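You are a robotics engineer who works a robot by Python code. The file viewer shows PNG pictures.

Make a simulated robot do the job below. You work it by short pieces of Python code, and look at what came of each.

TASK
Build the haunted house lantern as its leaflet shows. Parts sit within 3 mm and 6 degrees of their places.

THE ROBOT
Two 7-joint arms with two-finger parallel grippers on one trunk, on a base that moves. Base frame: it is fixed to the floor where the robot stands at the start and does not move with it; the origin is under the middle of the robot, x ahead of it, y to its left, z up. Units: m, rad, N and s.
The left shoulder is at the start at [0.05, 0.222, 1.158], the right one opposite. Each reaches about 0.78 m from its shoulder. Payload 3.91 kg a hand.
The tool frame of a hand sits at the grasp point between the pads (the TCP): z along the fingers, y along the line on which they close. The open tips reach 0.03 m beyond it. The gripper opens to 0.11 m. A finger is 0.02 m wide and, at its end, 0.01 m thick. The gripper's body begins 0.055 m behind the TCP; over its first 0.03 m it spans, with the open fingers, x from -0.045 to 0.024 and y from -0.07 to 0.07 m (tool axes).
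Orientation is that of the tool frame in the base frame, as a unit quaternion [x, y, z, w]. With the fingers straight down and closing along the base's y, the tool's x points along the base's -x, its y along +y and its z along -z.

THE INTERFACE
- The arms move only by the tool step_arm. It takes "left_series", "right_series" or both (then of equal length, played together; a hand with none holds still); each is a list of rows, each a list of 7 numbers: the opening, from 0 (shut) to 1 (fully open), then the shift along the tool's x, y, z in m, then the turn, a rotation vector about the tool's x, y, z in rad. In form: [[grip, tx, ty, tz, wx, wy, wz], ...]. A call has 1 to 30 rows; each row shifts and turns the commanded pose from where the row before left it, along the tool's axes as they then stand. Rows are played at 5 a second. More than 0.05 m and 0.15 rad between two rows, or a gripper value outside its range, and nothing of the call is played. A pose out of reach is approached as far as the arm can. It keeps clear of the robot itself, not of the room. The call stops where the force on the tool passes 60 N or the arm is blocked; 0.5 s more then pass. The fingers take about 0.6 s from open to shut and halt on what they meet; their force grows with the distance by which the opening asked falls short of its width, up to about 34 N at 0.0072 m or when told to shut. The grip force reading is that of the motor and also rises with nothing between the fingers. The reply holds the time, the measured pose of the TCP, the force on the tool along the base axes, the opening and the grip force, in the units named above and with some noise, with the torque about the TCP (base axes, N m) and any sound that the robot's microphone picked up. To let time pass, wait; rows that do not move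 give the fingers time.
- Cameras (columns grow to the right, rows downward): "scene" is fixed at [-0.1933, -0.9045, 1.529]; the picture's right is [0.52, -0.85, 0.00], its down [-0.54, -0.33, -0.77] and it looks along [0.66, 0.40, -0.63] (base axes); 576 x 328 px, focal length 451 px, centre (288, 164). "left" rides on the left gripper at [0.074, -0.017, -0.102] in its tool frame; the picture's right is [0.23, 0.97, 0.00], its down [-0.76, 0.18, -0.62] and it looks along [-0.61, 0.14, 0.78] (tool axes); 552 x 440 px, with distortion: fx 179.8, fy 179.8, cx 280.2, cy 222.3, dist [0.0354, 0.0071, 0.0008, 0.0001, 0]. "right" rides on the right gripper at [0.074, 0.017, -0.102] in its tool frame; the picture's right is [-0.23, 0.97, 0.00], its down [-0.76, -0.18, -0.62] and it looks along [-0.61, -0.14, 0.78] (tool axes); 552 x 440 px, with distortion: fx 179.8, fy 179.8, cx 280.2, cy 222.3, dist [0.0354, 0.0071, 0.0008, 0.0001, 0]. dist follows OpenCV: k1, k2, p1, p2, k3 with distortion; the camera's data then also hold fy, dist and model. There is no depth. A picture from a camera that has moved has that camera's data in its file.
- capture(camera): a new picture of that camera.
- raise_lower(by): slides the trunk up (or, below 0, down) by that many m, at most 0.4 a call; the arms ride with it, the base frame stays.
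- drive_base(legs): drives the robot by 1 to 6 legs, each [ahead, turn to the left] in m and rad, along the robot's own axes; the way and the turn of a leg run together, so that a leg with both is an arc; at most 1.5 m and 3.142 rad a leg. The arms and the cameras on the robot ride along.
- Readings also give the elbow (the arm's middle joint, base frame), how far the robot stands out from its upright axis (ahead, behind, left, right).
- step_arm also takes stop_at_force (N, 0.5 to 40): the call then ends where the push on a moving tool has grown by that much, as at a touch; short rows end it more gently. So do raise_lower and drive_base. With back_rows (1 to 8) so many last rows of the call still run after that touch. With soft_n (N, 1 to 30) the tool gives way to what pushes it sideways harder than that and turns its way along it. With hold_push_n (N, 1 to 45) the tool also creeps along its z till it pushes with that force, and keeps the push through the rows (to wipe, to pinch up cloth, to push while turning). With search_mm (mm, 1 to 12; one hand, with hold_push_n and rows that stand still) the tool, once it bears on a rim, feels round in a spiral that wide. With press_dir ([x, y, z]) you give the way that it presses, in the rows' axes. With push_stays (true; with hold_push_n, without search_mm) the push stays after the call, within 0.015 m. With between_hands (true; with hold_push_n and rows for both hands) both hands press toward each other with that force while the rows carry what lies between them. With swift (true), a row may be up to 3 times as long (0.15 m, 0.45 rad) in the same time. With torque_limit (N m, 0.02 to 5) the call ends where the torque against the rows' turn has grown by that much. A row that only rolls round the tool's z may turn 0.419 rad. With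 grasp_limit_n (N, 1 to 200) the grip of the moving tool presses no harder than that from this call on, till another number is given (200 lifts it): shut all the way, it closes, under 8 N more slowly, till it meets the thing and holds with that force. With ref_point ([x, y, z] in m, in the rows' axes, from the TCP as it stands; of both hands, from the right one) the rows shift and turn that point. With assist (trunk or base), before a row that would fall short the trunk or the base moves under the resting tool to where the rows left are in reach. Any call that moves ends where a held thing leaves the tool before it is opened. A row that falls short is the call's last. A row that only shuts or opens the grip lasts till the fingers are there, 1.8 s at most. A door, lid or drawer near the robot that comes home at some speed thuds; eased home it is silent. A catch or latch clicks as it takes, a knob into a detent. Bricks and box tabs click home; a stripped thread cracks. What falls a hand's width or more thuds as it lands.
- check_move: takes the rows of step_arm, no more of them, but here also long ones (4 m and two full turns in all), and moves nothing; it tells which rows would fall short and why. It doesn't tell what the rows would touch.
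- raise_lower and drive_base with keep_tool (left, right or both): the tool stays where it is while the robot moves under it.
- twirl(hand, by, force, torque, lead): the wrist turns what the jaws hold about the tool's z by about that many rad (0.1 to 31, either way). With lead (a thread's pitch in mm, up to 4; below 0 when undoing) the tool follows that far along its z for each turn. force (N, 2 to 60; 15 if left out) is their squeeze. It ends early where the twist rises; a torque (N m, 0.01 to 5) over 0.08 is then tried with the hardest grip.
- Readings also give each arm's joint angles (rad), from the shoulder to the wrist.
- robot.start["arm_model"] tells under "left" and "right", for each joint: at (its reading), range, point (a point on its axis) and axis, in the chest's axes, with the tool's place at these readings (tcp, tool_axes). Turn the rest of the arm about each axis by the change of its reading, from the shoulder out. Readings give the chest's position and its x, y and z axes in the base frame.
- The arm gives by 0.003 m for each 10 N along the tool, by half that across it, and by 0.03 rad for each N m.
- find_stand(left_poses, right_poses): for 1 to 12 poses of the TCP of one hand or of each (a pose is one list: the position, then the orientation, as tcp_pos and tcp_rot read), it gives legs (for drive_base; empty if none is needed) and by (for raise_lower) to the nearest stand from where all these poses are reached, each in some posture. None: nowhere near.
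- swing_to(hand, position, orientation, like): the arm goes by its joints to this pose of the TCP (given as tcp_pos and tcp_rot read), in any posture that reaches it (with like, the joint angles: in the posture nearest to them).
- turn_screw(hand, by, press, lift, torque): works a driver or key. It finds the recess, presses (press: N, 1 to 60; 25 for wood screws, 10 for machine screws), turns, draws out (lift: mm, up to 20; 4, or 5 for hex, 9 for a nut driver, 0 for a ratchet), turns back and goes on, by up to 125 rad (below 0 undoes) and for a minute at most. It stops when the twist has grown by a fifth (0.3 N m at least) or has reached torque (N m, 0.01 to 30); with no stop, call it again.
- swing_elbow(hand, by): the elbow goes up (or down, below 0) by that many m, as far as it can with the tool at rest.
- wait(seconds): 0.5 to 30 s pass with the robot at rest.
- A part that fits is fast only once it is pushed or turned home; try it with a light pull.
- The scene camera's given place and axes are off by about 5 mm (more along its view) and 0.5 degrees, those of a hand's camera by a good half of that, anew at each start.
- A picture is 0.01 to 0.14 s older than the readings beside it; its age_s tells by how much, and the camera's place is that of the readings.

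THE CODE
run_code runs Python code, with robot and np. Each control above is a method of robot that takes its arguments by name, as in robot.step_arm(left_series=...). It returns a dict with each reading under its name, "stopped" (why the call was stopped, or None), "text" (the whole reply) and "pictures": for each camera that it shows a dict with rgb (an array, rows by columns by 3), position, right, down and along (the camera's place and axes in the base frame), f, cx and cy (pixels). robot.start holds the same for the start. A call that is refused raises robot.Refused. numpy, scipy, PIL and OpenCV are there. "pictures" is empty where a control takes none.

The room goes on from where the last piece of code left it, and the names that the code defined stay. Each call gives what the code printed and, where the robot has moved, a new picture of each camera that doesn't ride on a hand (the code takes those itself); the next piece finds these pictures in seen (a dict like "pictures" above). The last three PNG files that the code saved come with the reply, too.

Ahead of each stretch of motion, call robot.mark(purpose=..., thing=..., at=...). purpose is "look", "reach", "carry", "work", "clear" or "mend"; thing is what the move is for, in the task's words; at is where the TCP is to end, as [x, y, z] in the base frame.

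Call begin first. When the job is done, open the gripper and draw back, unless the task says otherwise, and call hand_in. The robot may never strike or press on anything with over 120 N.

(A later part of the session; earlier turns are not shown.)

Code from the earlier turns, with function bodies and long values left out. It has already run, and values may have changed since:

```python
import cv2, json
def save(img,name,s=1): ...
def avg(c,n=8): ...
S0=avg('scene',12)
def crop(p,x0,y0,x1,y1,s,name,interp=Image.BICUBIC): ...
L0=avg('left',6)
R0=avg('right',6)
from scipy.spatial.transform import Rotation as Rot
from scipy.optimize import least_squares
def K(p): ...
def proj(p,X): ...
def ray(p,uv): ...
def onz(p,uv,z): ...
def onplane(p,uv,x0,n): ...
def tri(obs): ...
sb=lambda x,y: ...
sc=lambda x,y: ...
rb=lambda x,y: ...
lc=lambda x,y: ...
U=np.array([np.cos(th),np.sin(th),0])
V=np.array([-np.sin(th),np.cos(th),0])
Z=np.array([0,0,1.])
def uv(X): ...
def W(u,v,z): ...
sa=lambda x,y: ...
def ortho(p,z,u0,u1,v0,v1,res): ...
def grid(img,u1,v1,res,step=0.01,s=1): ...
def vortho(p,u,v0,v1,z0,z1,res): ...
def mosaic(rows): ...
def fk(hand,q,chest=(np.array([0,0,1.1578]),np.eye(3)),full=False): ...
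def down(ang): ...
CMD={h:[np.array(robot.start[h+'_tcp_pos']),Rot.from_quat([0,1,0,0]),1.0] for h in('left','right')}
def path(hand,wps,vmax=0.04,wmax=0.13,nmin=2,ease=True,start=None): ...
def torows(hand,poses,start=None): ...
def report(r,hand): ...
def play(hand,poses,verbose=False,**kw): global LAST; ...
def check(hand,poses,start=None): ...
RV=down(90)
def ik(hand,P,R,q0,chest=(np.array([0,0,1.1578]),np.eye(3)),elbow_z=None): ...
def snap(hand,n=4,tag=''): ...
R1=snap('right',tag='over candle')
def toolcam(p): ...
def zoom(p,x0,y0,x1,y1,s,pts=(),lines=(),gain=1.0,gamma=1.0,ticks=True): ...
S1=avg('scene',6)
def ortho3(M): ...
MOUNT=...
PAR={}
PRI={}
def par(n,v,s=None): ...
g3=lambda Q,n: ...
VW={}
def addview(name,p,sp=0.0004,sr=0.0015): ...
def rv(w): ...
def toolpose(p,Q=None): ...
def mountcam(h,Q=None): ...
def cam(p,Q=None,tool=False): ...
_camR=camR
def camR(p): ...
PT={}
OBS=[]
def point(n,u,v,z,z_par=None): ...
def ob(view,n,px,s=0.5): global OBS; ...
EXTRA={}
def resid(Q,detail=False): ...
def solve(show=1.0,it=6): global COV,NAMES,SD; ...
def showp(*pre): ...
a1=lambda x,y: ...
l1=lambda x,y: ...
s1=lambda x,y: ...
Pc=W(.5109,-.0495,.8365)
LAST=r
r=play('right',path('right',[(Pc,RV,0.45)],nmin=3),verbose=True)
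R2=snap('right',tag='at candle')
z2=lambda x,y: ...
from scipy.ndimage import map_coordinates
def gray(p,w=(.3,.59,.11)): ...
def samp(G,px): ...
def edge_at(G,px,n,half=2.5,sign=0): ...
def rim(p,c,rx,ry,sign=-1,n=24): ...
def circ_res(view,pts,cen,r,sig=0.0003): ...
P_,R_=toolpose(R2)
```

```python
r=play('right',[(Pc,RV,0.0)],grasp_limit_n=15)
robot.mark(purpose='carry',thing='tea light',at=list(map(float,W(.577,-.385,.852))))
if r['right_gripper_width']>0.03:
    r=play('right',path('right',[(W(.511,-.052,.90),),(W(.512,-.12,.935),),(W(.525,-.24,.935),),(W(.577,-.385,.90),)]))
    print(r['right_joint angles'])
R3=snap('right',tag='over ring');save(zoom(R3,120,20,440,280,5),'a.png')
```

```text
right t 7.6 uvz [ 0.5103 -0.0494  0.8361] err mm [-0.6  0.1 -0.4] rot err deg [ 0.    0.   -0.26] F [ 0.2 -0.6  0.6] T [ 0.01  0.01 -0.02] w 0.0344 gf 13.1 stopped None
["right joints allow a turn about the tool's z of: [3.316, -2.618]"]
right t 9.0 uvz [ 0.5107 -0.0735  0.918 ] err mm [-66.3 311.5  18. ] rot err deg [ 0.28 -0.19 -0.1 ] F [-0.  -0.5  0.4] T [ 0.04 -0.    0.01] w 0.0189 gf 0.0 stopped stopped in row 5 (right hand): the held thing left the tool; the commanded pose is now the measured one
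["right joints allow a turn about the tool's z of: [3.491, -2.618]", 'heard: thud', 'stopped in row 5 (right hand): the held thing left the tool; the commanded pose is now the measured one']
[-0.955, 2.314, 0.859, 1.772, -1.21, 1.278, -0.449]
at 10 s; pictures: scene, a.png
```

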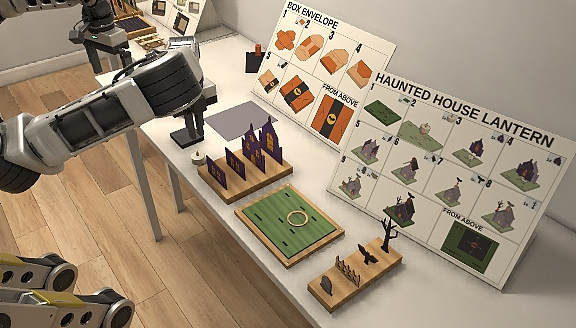

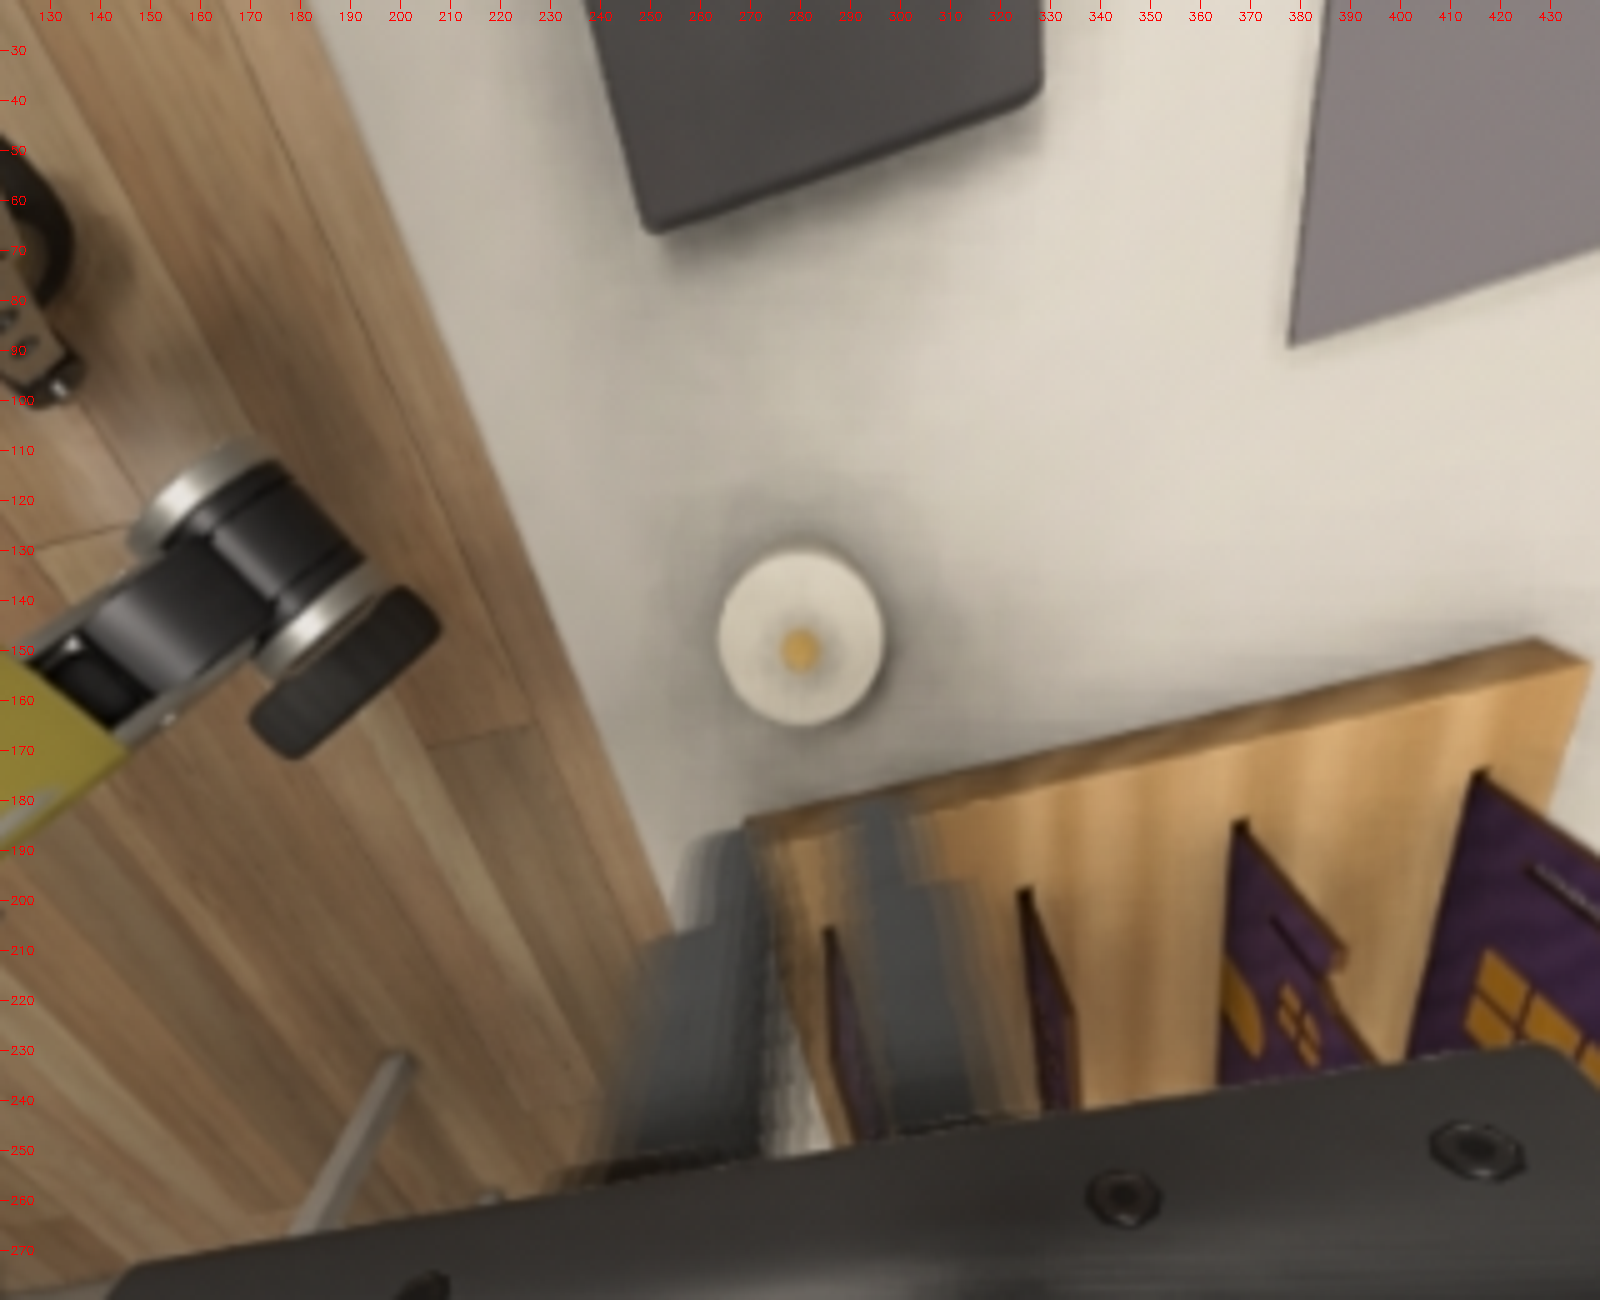

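```python
def sync(hand,r=None,keep_rot=False):
    r=r or LAST;CMD[hand][0]=np.array(r[hand+'_tcp_pos']);CMD[hand][1]=Rot.from_quat(r[hand+'_tcp_rot'])
sync('right')
R3=snap('right',tag='after drop');addview('R3',R3)
save(zoom(R3,230,20,470,270,6),'a.png')
save(zoom(R3,240,160,330,270,12,gamma=.6),'b.png')
print(LAST['text'])
```

```text
t: 9.0
left_tcp_pos: [0.4506, -0.0002, 1.0028]
left_tcp_rot: [-0.001, 1.0, -0.001, 0.001]
left_ft_force: [-0.6, 0.0, 0.0]
left_ft_torque: [-0.01, -0.01, 0.01]
left_gripper_width: 0.11
left_grip_force: 0.1
left_joint angles: [1.805, 0.195, -1.489, 1.396, -1.363, 1.733, -1.913]
left_elbow: [0.3358, 0.2622, 1.1392]
right_tcp_pos: [0.4482, -0.2555, 0.918]
right_tcp_rot: [0.827, 0.562, 0.003, 0.0]
right_ft_force: [-0.2, -0.5, 0.4]
right_ft_torque: [0.04, -0.02, 0.01]
right_gripper_width: 0.0189
right_grip_force: 0.0
right_joint angles: [-0.955, 2.314, 0.859, 1.772, -1.21, 1.278, -0.449]
right_elbow: [0.231, -0.431, 1.1846]
right joints allow a turn about the tool's z of: [3.491, -2.618]
trunk travel left (down, up): [-0.313, 0.169]
robot x, y, heading: [0.0035, -0.0003, -0.001]
stands out: [0.515, 0.293, 0.32, 0.506]
chest position: [-0.0008, -0.0005, 1.0721]
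chest axes: [[1.0, 0.0, 0.0007], [0.0, 1.0, 0.0007], [-0.0007, -0.0007, 1.0]]
heard: thud
stopped in row 5 (right hand): the held thing left the tool; the commanded pose is now the measured one
at 10 s; pictures: a.png, b.png
```

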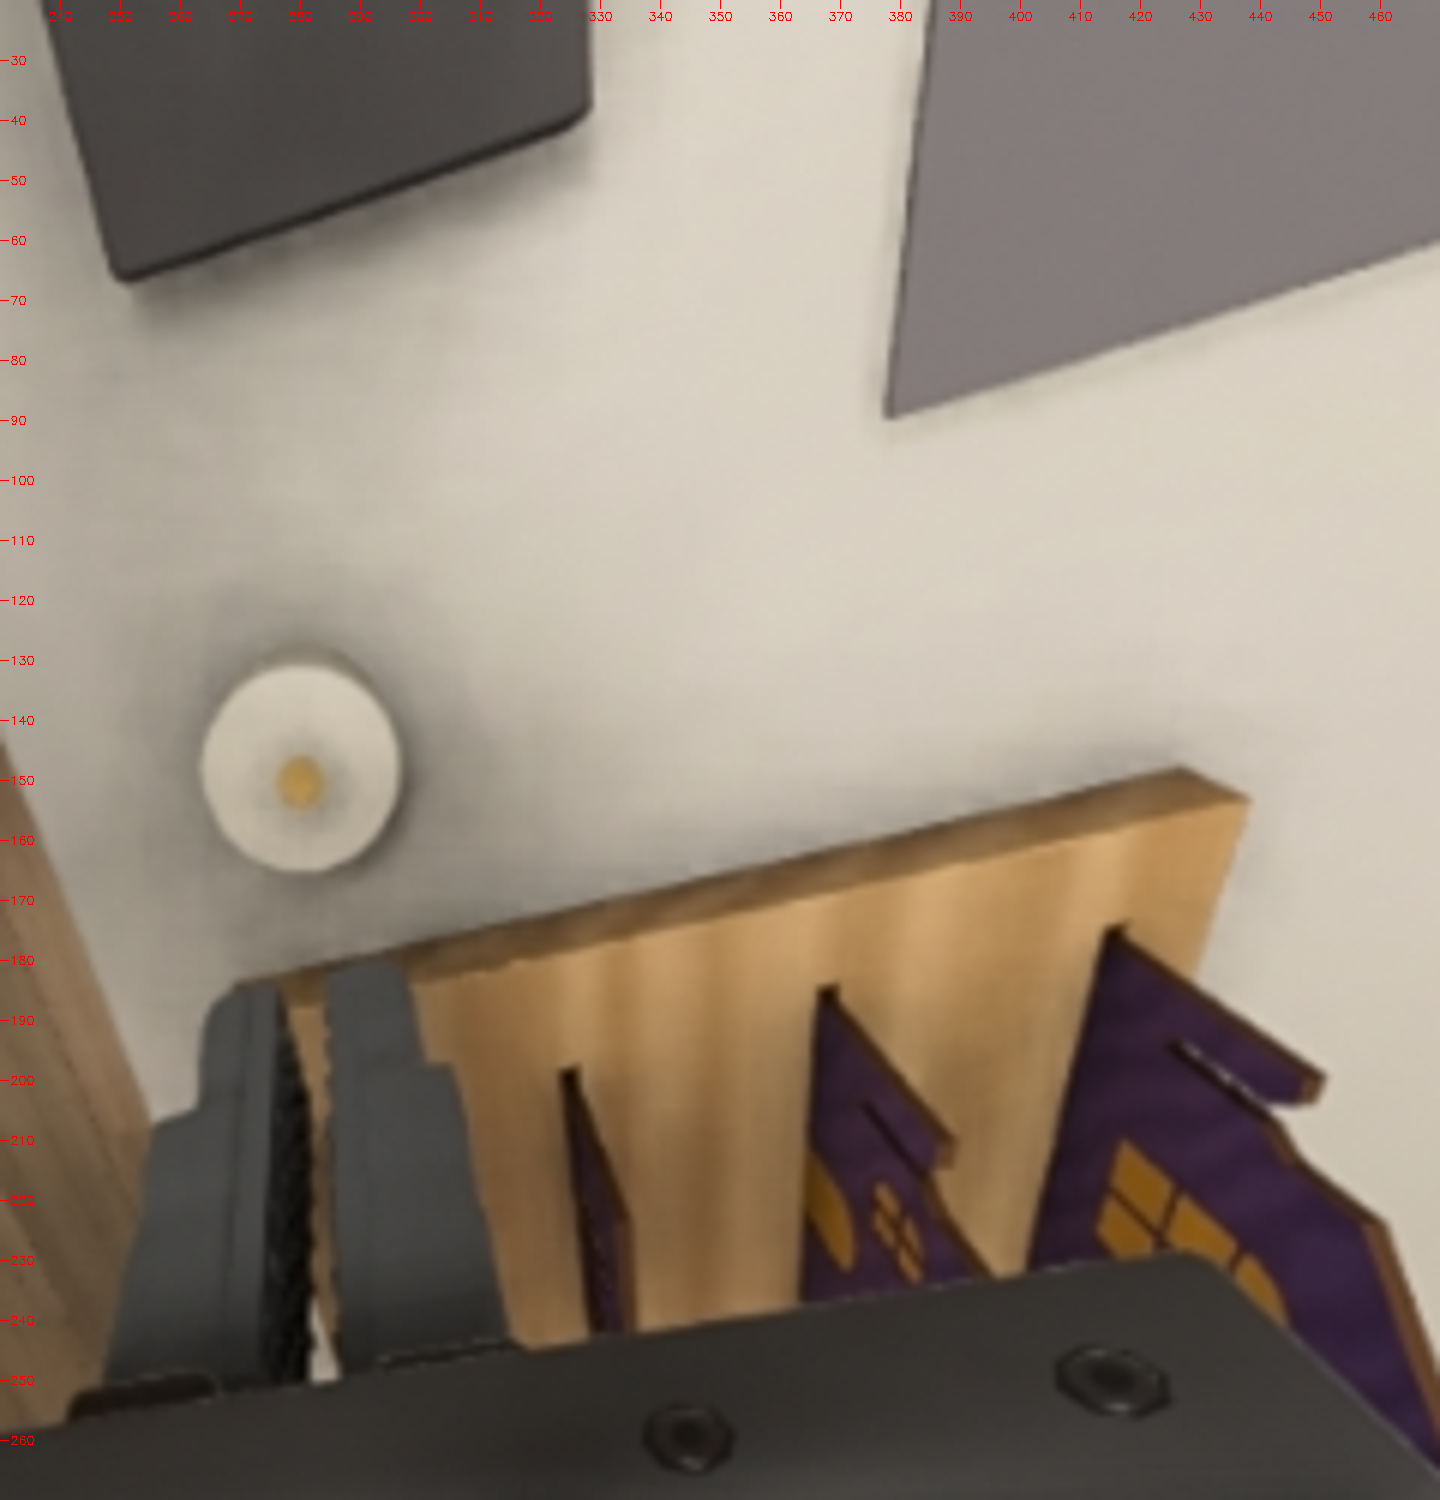

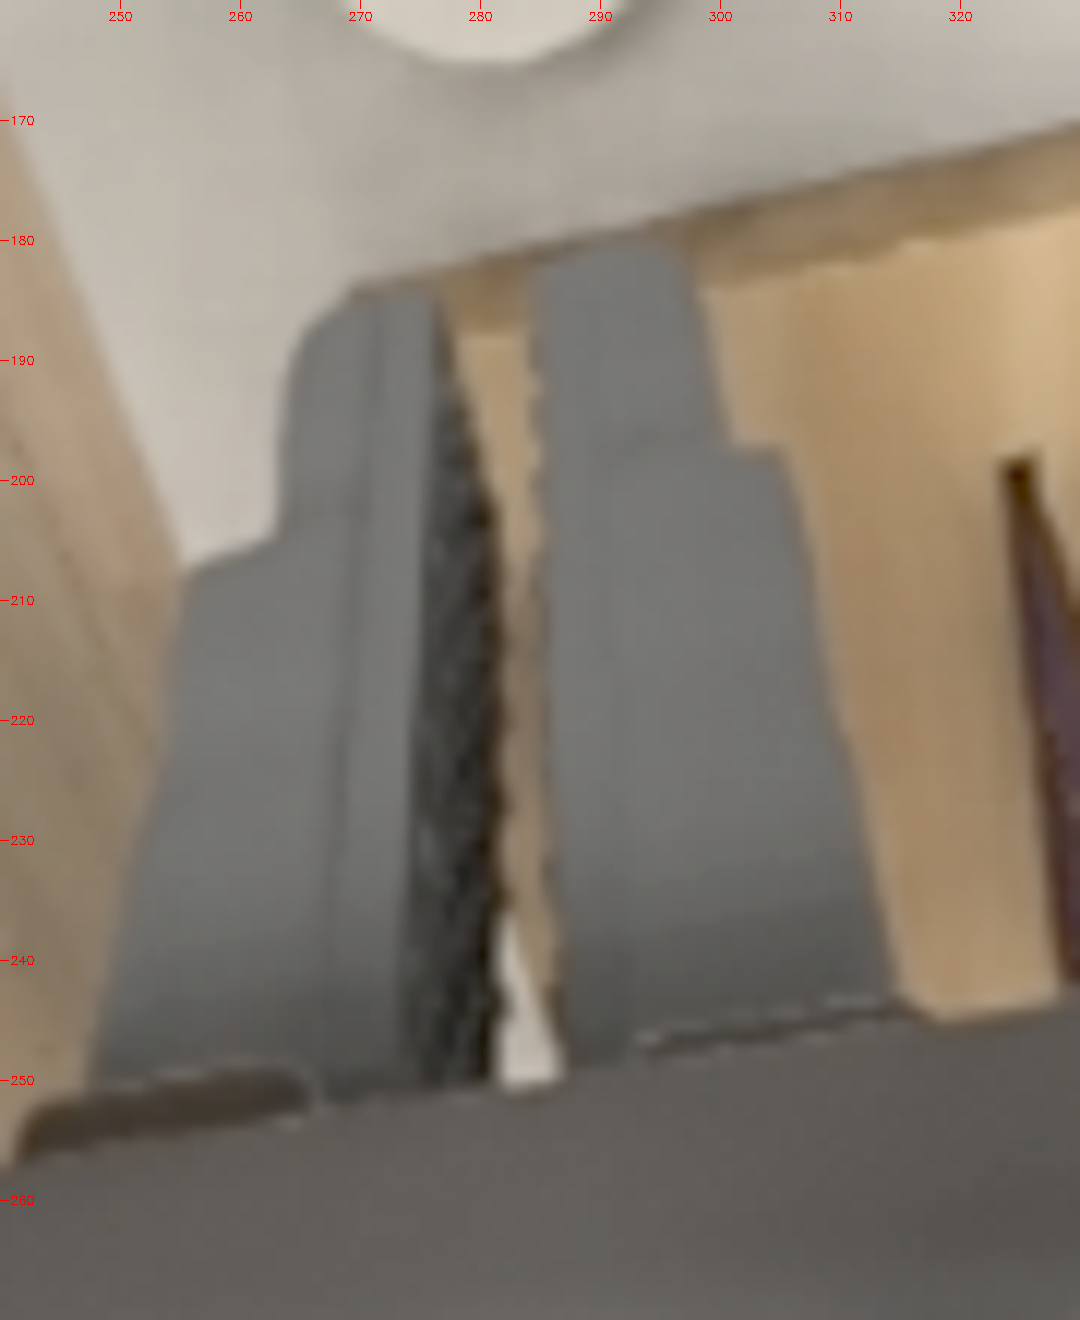

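```python
z3=lambda x,y:(230+x/6,20+y/6)
for n,px in dict(mat_nr=(885,420),rk_fl=(1251,799),rkb_fl=(1183,765)).items():ob('R3',n,z3(*px))
for n,u,v in(('e1',.505,-.126),('e2',.557,-.126),('e3',.609,-.119),('e4',.661,-.119)):point(n,u,v,0,'z_rack')
ob('R3','e2',z3(570,1068));ob('R3','e3',z3(827,987));ob('R3','e4',z3(1116,926))
ob('R1','e1',a1(307,1241));ob('R1','e2',a1(594,1184));ob('R1','e4',a1(1249,1020))
point('candle2',.508,-.06,0,'candle.z')
EXTRA['c3']=circ_res('R3',rim(R3,z3(302,767),16.6,17.3,n=12),'candle2','candle.r',.0004)
solve();showp('right','z_','candle','f','w50','e')
```

```text
rms px 0.22 n 67
right_tx -1.68±0.50; right_rx -6.03±2.65; right_ty -1.33±0.49; right_ry -0.06±2.83; right_tz 0.99±1.00; right_rz -4.03±2.54; z_table 798.11±1.44; z_rack 817.04±1.40; z_base 813.52±1.94; z_box 810.56±1.75; candle.u 510.81±0.32; candle.v -49.54±0.57; candle.z 814.80±1.48; fw 9.56±0.16; fz 29.64±0.91; candle.r 17.87±0.13; w50 25.47±0.20; e1.u 502.61±0.83; e1.v -131.55±1.17; e2.u 554.36±0.59; e2.v -131.03±0.91; e3.u 605.95±0.78; e3.v -124.03±1.01; e4.u 658.13±0.82; e4.v -123.62±0.93; candle2.u 511.75±0.42; candle2.v -59.21±0.53
at 10 s; pictures: none, as the robot has not moved
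```

```python
Pc=W(.5120,-.0592,.8305)
robot.mark(purpose='mend',thing='tea light',at=list(map(float,Pc)))
r=play('right',path('right',[(W(.512,-.0605,.885),RV,.42),(Pc+.006*Z,RV,.45)],vmax=.03))
r=play('right',path('right',[(Pc,RV,.45)],ease=False),stop_at_force=4)
R4=snap('right',tag='at candle 2')
print(r['text'])
save(zoom(R4,220,140,370,270,8,gamma=.7),'a.png')
```

```text
right t 11.2 uvz [ 0.5132 -0.0595  0.8358] err mm [ 1.2 -0.3 -0.7] rot err deg [-0.38  0.26 -0.1 ] F [0.  0.4 0.5] T [ 0.    0.   -0.02] w 0.05 gf 0.1 stopped None
["right joints allow a turn about the tool's z of: [3.491, -2.618]"]
right t 12.1 uvz [ 0.5125 -0.0598  0.83  ] err mm [ 0.5 -0.6 -0.5] rot err deg [-0.47  0.32 -0.01] F [-0.5  0.2  1.5] T [0.01 0.02 0.02] w 0.05 gf 0.1 stopped None
["right joints allow a turn about the tool's z of: [3.491, -2.618]"]
t: 12.1
left_tcp_pos: [0.4508, -0.0002, 1.0027]
left_tcp_rot: [-0.001, 1.0, -0.001, 0.001]
left_ft_force: [-0.8, -0.5, -0.3]
left_ft_torque: [-0.01, -0.01, -0.02]
left_gripper_width: 0.11
left_grip_force: 0.0
left_joint angles: [1.808, 0.194, -1.487, 1.393, -1.361, 1.737, -1.913]
left_elbow: [0.3372, 0.2623, 1.1404]
right_tcp_pos: [0.4549, -0.2435, 0.83]
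right_tcp_rot: [0.827, 0.563, -0.005, 0.0]
right_ft_force: [-0.4, 0.4, 1.5]
right_ft_torque: [0.02, 0.01, 0.02]
right_gripper_width: 0.05
right_grip_force: 0.1
right_joint angles: [-1.145, 2.4, 0.803, 1.73, -1.302, 1.084, -0.396]
right_elbow: [0.2651, -0.4117, 1.1511]
right joints allow a turn about the tool's z of: [3.491, -2.618]
trunk travel left (down, up): [-0.313, 0.169]
robot x, y, heading: [0.0034, -0.0004, -0.001]
stands out: [0.523, 0.293, 0.32, 0.488]
chest position: [0.0, 0.0011, 1.0702]
chest axes: [[1.0, 0.0, 0.0], [0.0, 1.0, 0.0], [0.0, 0.0, 1.0]]
at 12 s; pictures: scene, a.png
```

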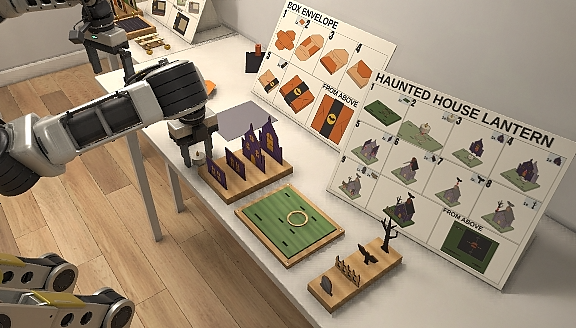

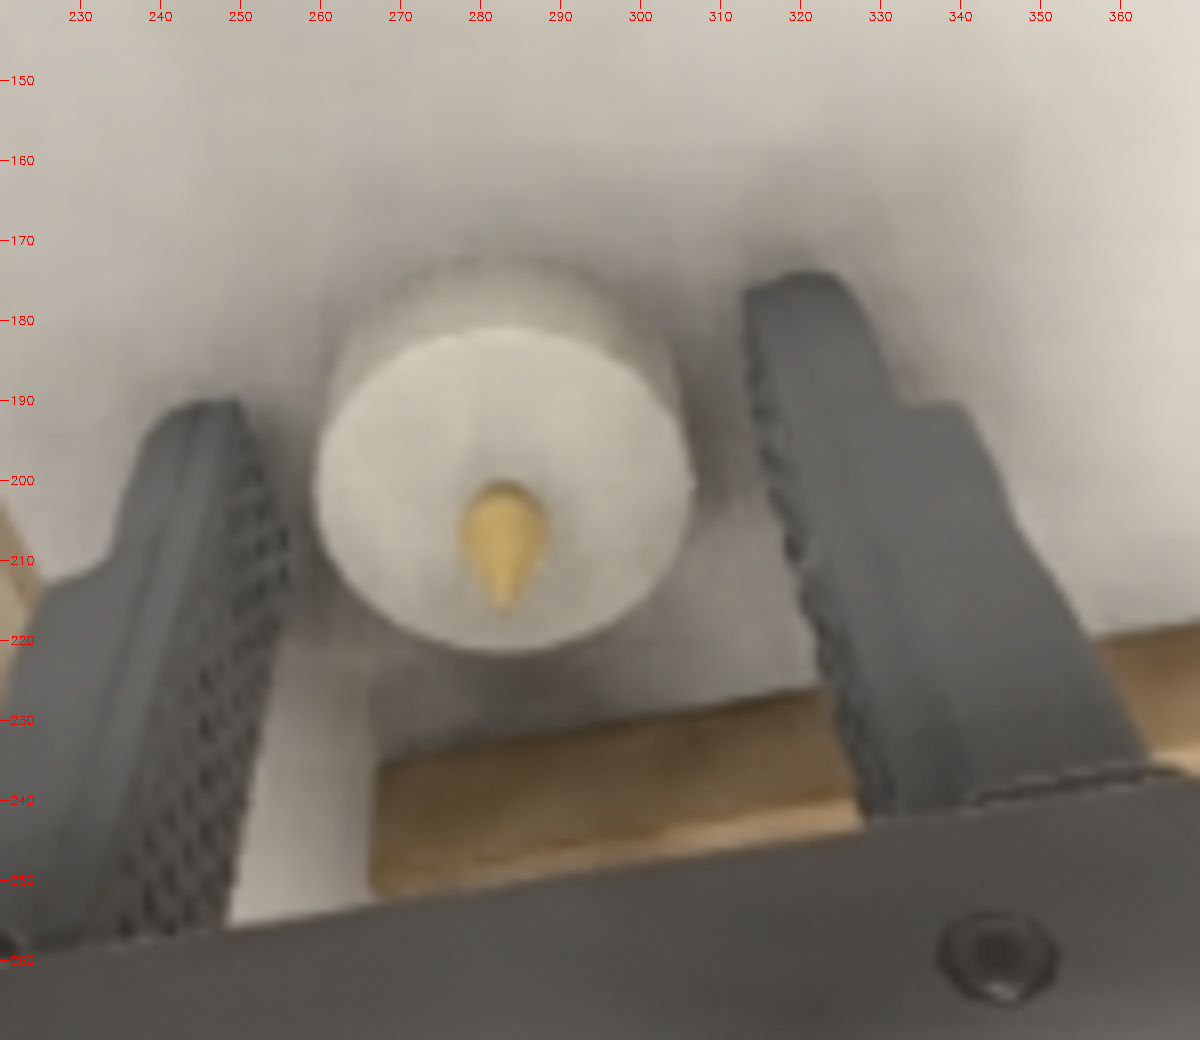

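```python
def blend(hand,gp=.5,gr=.5,r=None):
    r=r or LAST;p=np.array(r[hand+'_tcp_pos']);R=Rot.from_quat(r[hand+'_tcp_rot'])
    CMD[hand][0]=CMD[hand][0]+gp*(p-CMD[hand][0]);CMD[hand][1]=Rot.from_rotvec(gr*(R*CMD[hand][1].inv()).as_rotvec())*CMD[hand][1]
blend('right',.7,.85)
p0=CMD['right'][0].copy();Rn=CMD['right'][1]
r=play('right',[(p0+.0005*Z,Rn,0.0)],grasp_limit_n=20)
R5=snap('right',2,tag='gripped')
r=play('right',path('right',[(p0+.02*Z,RV)],nmin=4))
R6=snap('right',2,tag='lifted')
save(mosaic([[zoom(R5,240,160,340,250,8,gamma=.7),zoom(R6,240,160,340,250,8,gamma=.7)]]),'a.png')
```

```text
right t 13.1 uvz [ 0.5128 -0.0588  0.8317] err mm [0.5 0.8 1.1] rot err deg [-0.04 -0.11 -0.  ] F [ 1.1 -0.8  0.5] T [0.01 0.   0.01] w 0.0346 gf 18.8 stopped None
["right joints allow a turn about the tool's z of: [3.491, -2.618]"]
right t 14.3 uvz [ 0.5127 -0.06    0.8498] err mm [ 0.3 -0.3 -0.3] rot err deg [ 0.  -0.  -0.1] F [-1.3 -0.3 -0.1] T [ 0.01  0.   -0.01] w 0.0346 gf 19.2 stopped None
["right joints allow a turn about the tool's z of: [3.491, -2.618]"]
at 14 s; pictures: scene, a.png
```

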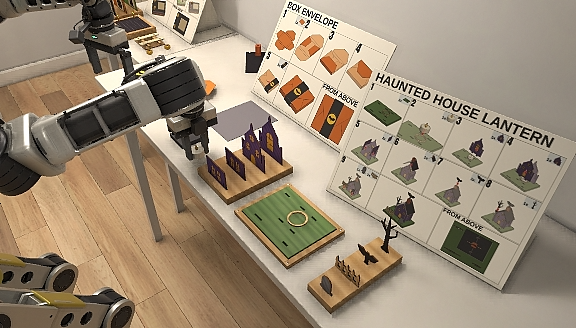

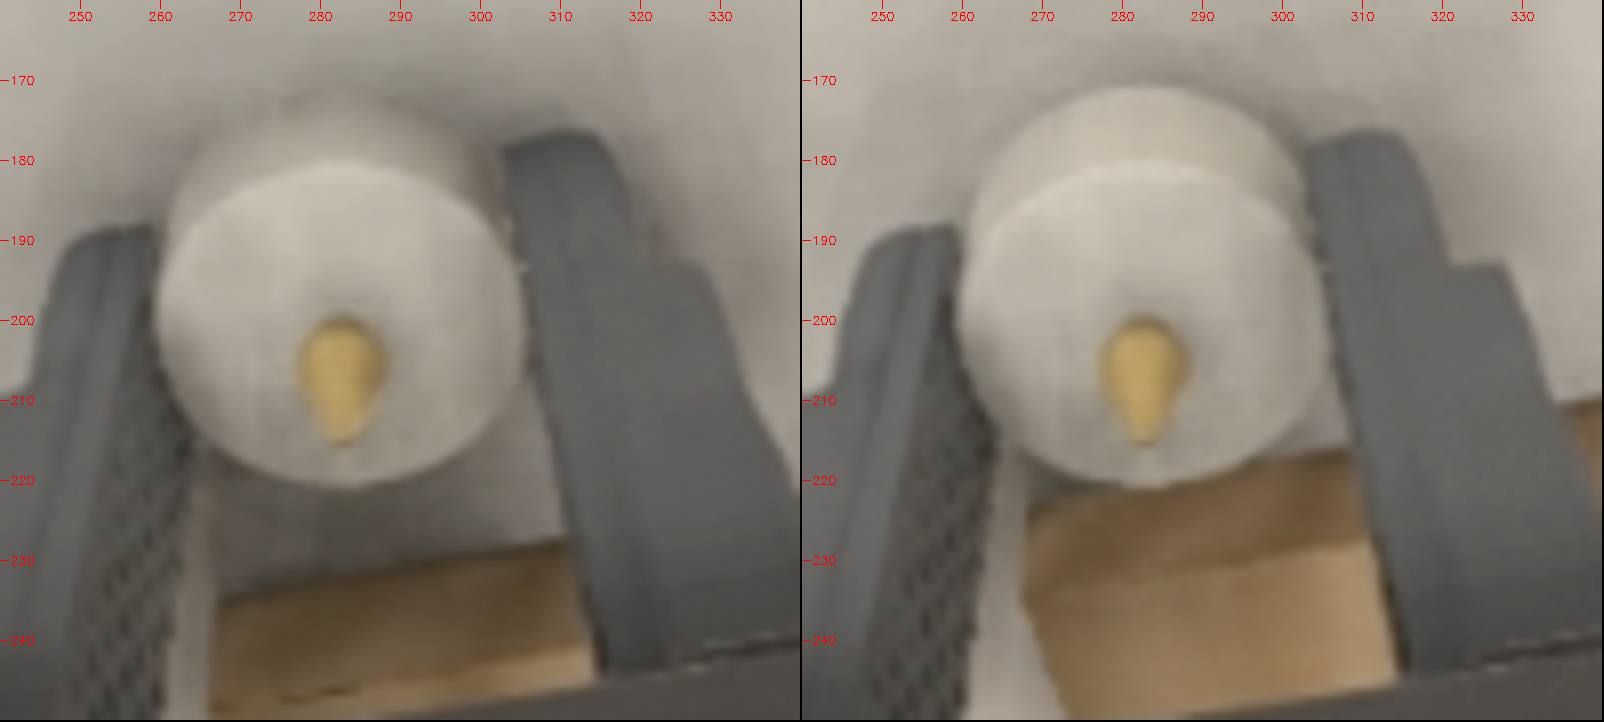

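```python
robot.mark(purpose='carry',thing='tea light',at=list(map(float,W(.577,-.385,.846))))
r=play('right',path('right',[(W(.512,-.07,.895),),(W(.512,-.125,.922),),(W(.522,-.24,.922),),(W(.577,-.385,.895),)],vmax=.032))
print(r['right_joint angles'])
R7=snap('right',tag='over ring');save(zoom(R7,120,20,440,280,5),'a.png')
```

```text
right t 17.5 uvz [ 0.5772 -0.3855  0.8954] err mm [ 0.2 -0.5  0.4] rot err deg [ 0.16  0.03 -0.1 ] F [-1.  -0.3 -0.7] T [0.   0.02 0.03] w 0.0346 gf 18.9 stopped None
["right joints allow a turn about the tool's z of: [4.363, -1.571]"]
[-0.73, 1.803, 0.56, 1.297, -1.353, 1.442, -1.34]
at 18 s; pictures: scene, a.png
```

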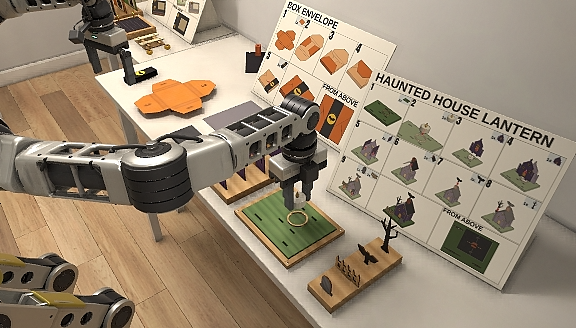

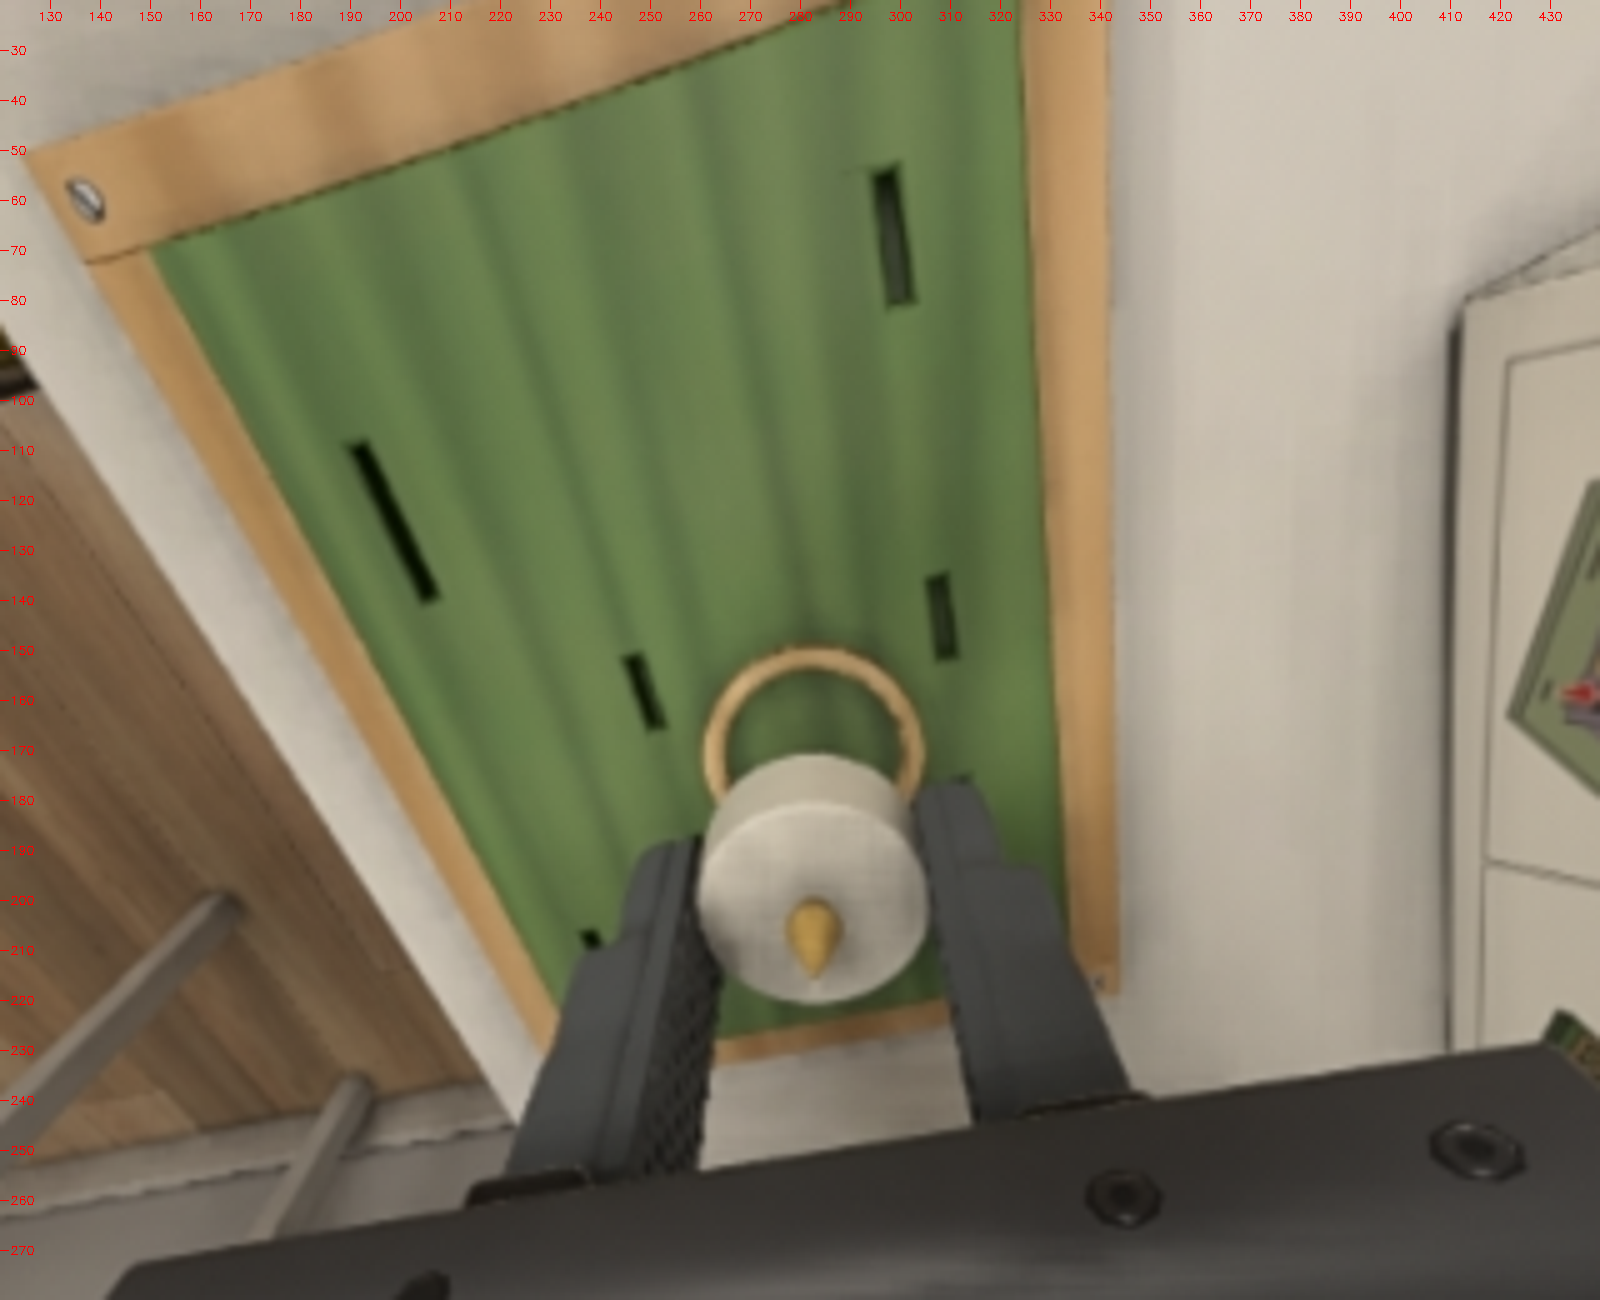

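```python
addview('R7',R7)
def prof_edges(c,G,C,d,e,half_e,half_t,nscan=9,step=5e-5):
    """mean profile along direction d through C, averaged over +-half_e along e"""
    t=np.arange(-half_t,half_t+1e-9,step);s=np.linspace(-half_e,half_e,nscan)
    X=C+t[:,None,None]*d+s[None,:,None]*e
    return t,samp(G,proj(c,X.reshape(-1,3))).reshape(len(t),-1).mean(1)
def cross(t,pr,t0,win,sign):
    """position of strongest edge of the given sign near t0"""
    g=np.gradient(pr,t)*sign;ok=np.abs(t-t0)<win;i=np.argmax(np.where(ok,g,-1e9));m=np.clip(g-.5*g[i],0,None)
    j0=j1=i
    while j0>0 and m[j0-1]>0:j0-=1
    while j1<len(t)-1 and m[j1+1]>0:j1+=1
    return m[j0:j1+1]@t[j0:j1+1]/m[j0:j1+1].sum()
def slot_meas(p,C,L,w=.0036,dl=None,dw=None,win=.0025,G=None):
    c=cam(p);G=gray(p,(0,1,0)) if G is None else G;C=C.copy();dl=V if dl is None else dl;dw=U if dw is None else dw
    for it in range(3):
        t,pr=prof_edges(c,G,C,dw,dl,L/2-.003,.008);a=cross(t,pr,-w/2,win,-1);b=cross(t,pr,w/2,win,1);C=C+dw*(a+b)/2;ww=b-a
        t,pr=prof_edges(c,G,C,dl,dw,.0006,L/2+.007);a=cross(t,pr,-L/2,win*1.4,-1);b=cross(t,pr,L/2,win*1.4,1);C=C+dl*(a+b)/2;ll=b-a
    return C,ww,ll,proj(c,C)[0]
SL=dict(s_tomb=.015,s_fence=.025,s_fr=.015,s_fl=.015,s_br=.015,s_bl=.015,s_tree=.016)
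def add_slots(view,names,s=.15):
    for n in names:
        C,ww,ll,px=slot_meas(VW[view],PT[n](PAR),SL[n]);print(view,n,uv(C)*1e3,'w %.2f l %.2f'%(ww*1e3,ll*1e3));ob(view,n,px,s)
add_slots('R7',['s_fence','s_tree','s_fl','s_bl'])
add_slots('R0',['s_tomb','s_fence','s_fr','s_fl','s_br','s_tree'],.2)
add_slots('S',list(SL),.25)
par('z_table',.80,.0007)
solve();showp('right','z_','s_','R7')
save(grid(ortho(cam(R7),PAR['z_base'],.48,.64,-.47,-.27,.000125),.64,-.27,.000125),'a.png')
```

```text
R7 s_fence [ 512.8338 -329.2734  813.5173] w 3.84 l 25.07
R7 s_tree [ 606.2965 -311.9062  813.5173] w 4.34 l 15.23
R7 s_fl [ 546.2592 -367.2745  813.5173] w 3.96 l 15.17
R7 s_bl [ 606.6038 -367.0113  813.5173] w 4.48 l 15.60
R0 s_tomb [ 514.0868 -423.3554  813.5173] w 4.07 l 14.86
R0 s_fence [ 513.4879 -327.6815  813.5173] w 4.24 l 24.59
R0 s_fr [ 546.6829 -405.1025  813.5173] w 4.41 l 15.11
R0 s_fl [ 546.6239 -365.3445  813.5173] w 4.34 l 14.90
R0 s_br [ 606.4571 -405.0188  813.5173] w 4.88 l 15.47
R0 s_tree [ 606.2464 -309.403   813.5173] w 5.06 l 14.08
S s_tomb [ 513.8369 -423.4114  813.5173] w 3.91 l 15.02
S s_fence [ 512.9893 -327.6598  813.5173] w 3.30 l 25.17
S s_fr [ 546.5814 -405.4083  813.5173] w 3.67 l 15.67
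S s_fl [ 546.2336 -365.7122  813.5173] w 3.32 l 15.68
S s_br [ 606.404  -405.4226  813.5173] w 3.49 l 14.83
S s_bl [ 606.1528 -365.2503  813.5173] w 3.53 l 15.34
S s_tree [ 605.9617 -310.6501  813.5173] w 3.47 l 16.15
rms px 0.213 n 71
right_tx -1.49±0.45; right_rx -7.78±2.22; right_ty -0.91±0.41; right_ry -0.14±2.34; right_tz -0.24±0.74; right_rz -5.86±2.09; z_table 799.42±0.61; z_rack 818.25±0.75; z_base 814.83±1.07; z_box 811.76±1.28; s_tomb.u 513.72±0.58; s_tomb.v -424.59±0.64; s_fence.u 512.95±0.44; s_fence.v -328.52±0.40; s_fr.u 546.49±0.59; s_fr.v -406.43±0.63; s_fl.u 546.31±0.41; s_fl.v -366.53±0.47; s_br.u 606.43±0.66; s_br.v -406.49±0.69; s_bl.u 606.59±0.47; s_bl.v -366.32±0.53; s_tree.u 606.37±0.48; s_tree.v -311.27±0.44; R7.tx 0.16±0.38; R7.rx 0.33±1.49; R7.ty 0.37±0.37; R7.ry -0.20±1.49; R7.tz -0.12±0.38; R7.rz 0.31±1.43
at 18 s; pictures: a.png
```

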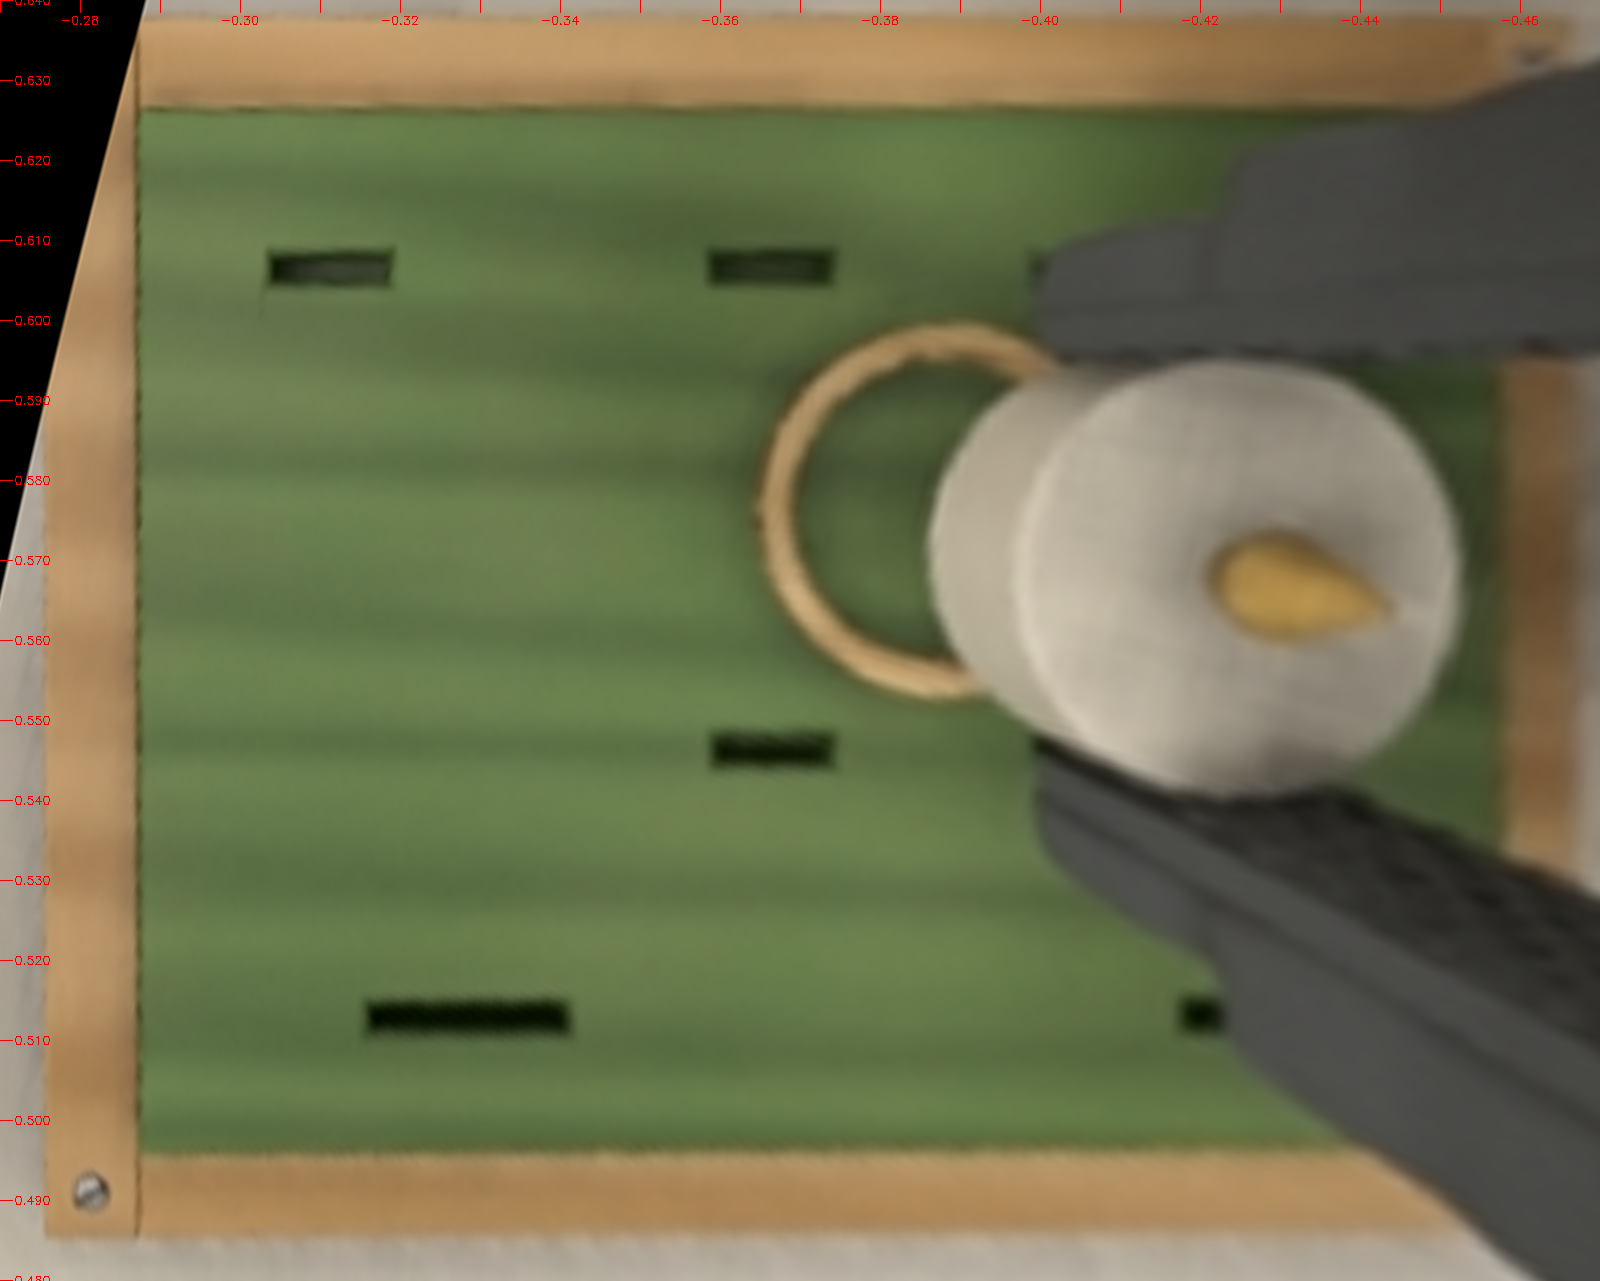

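```python
tc=cam(R7,tool=True);pts=rim(R4,(283,201),23.5,20,n=16)
def fitc(pts,c,r):
    f=lambda x:[np.linalg.norm(onz(c,q,x[2])-x)-r for q in pts]
    return least_squares(f,[0,0,.016],loss='soft_l1',f_scale=2e-4).x
print('candle top in tool (open)',fitc(pts,tc,PAR['candle.r']))
Pr=W(.5765,-.3865,.8470)
r=play('right',path('right',[(Pr+.007*Z,RV)],vmax=.025,nmin=4))
R8=snap('right',tag='just over ring')
save(zoom(R8,220,130,370,260,8,gamma=.8),'a.png')
```

```text
candle top in tool (open) [0.0007 0.     0.0136]
right t 18.7 uvz [ 0.5769 -0.3867  0.8533] err mm [ 0.4 -0.2 -0.7] rot err deg [ 0.   0.  -0.1] F [-0.8 -0.2  0. ] T [ 0.02 -0.01  0.  ] w 0.0346 gf 19.1 stopped None
["right joints allow a turn about the tool's z of: [4.363, -1.571]"]
at 19 s; pictures: scene, a.png
```

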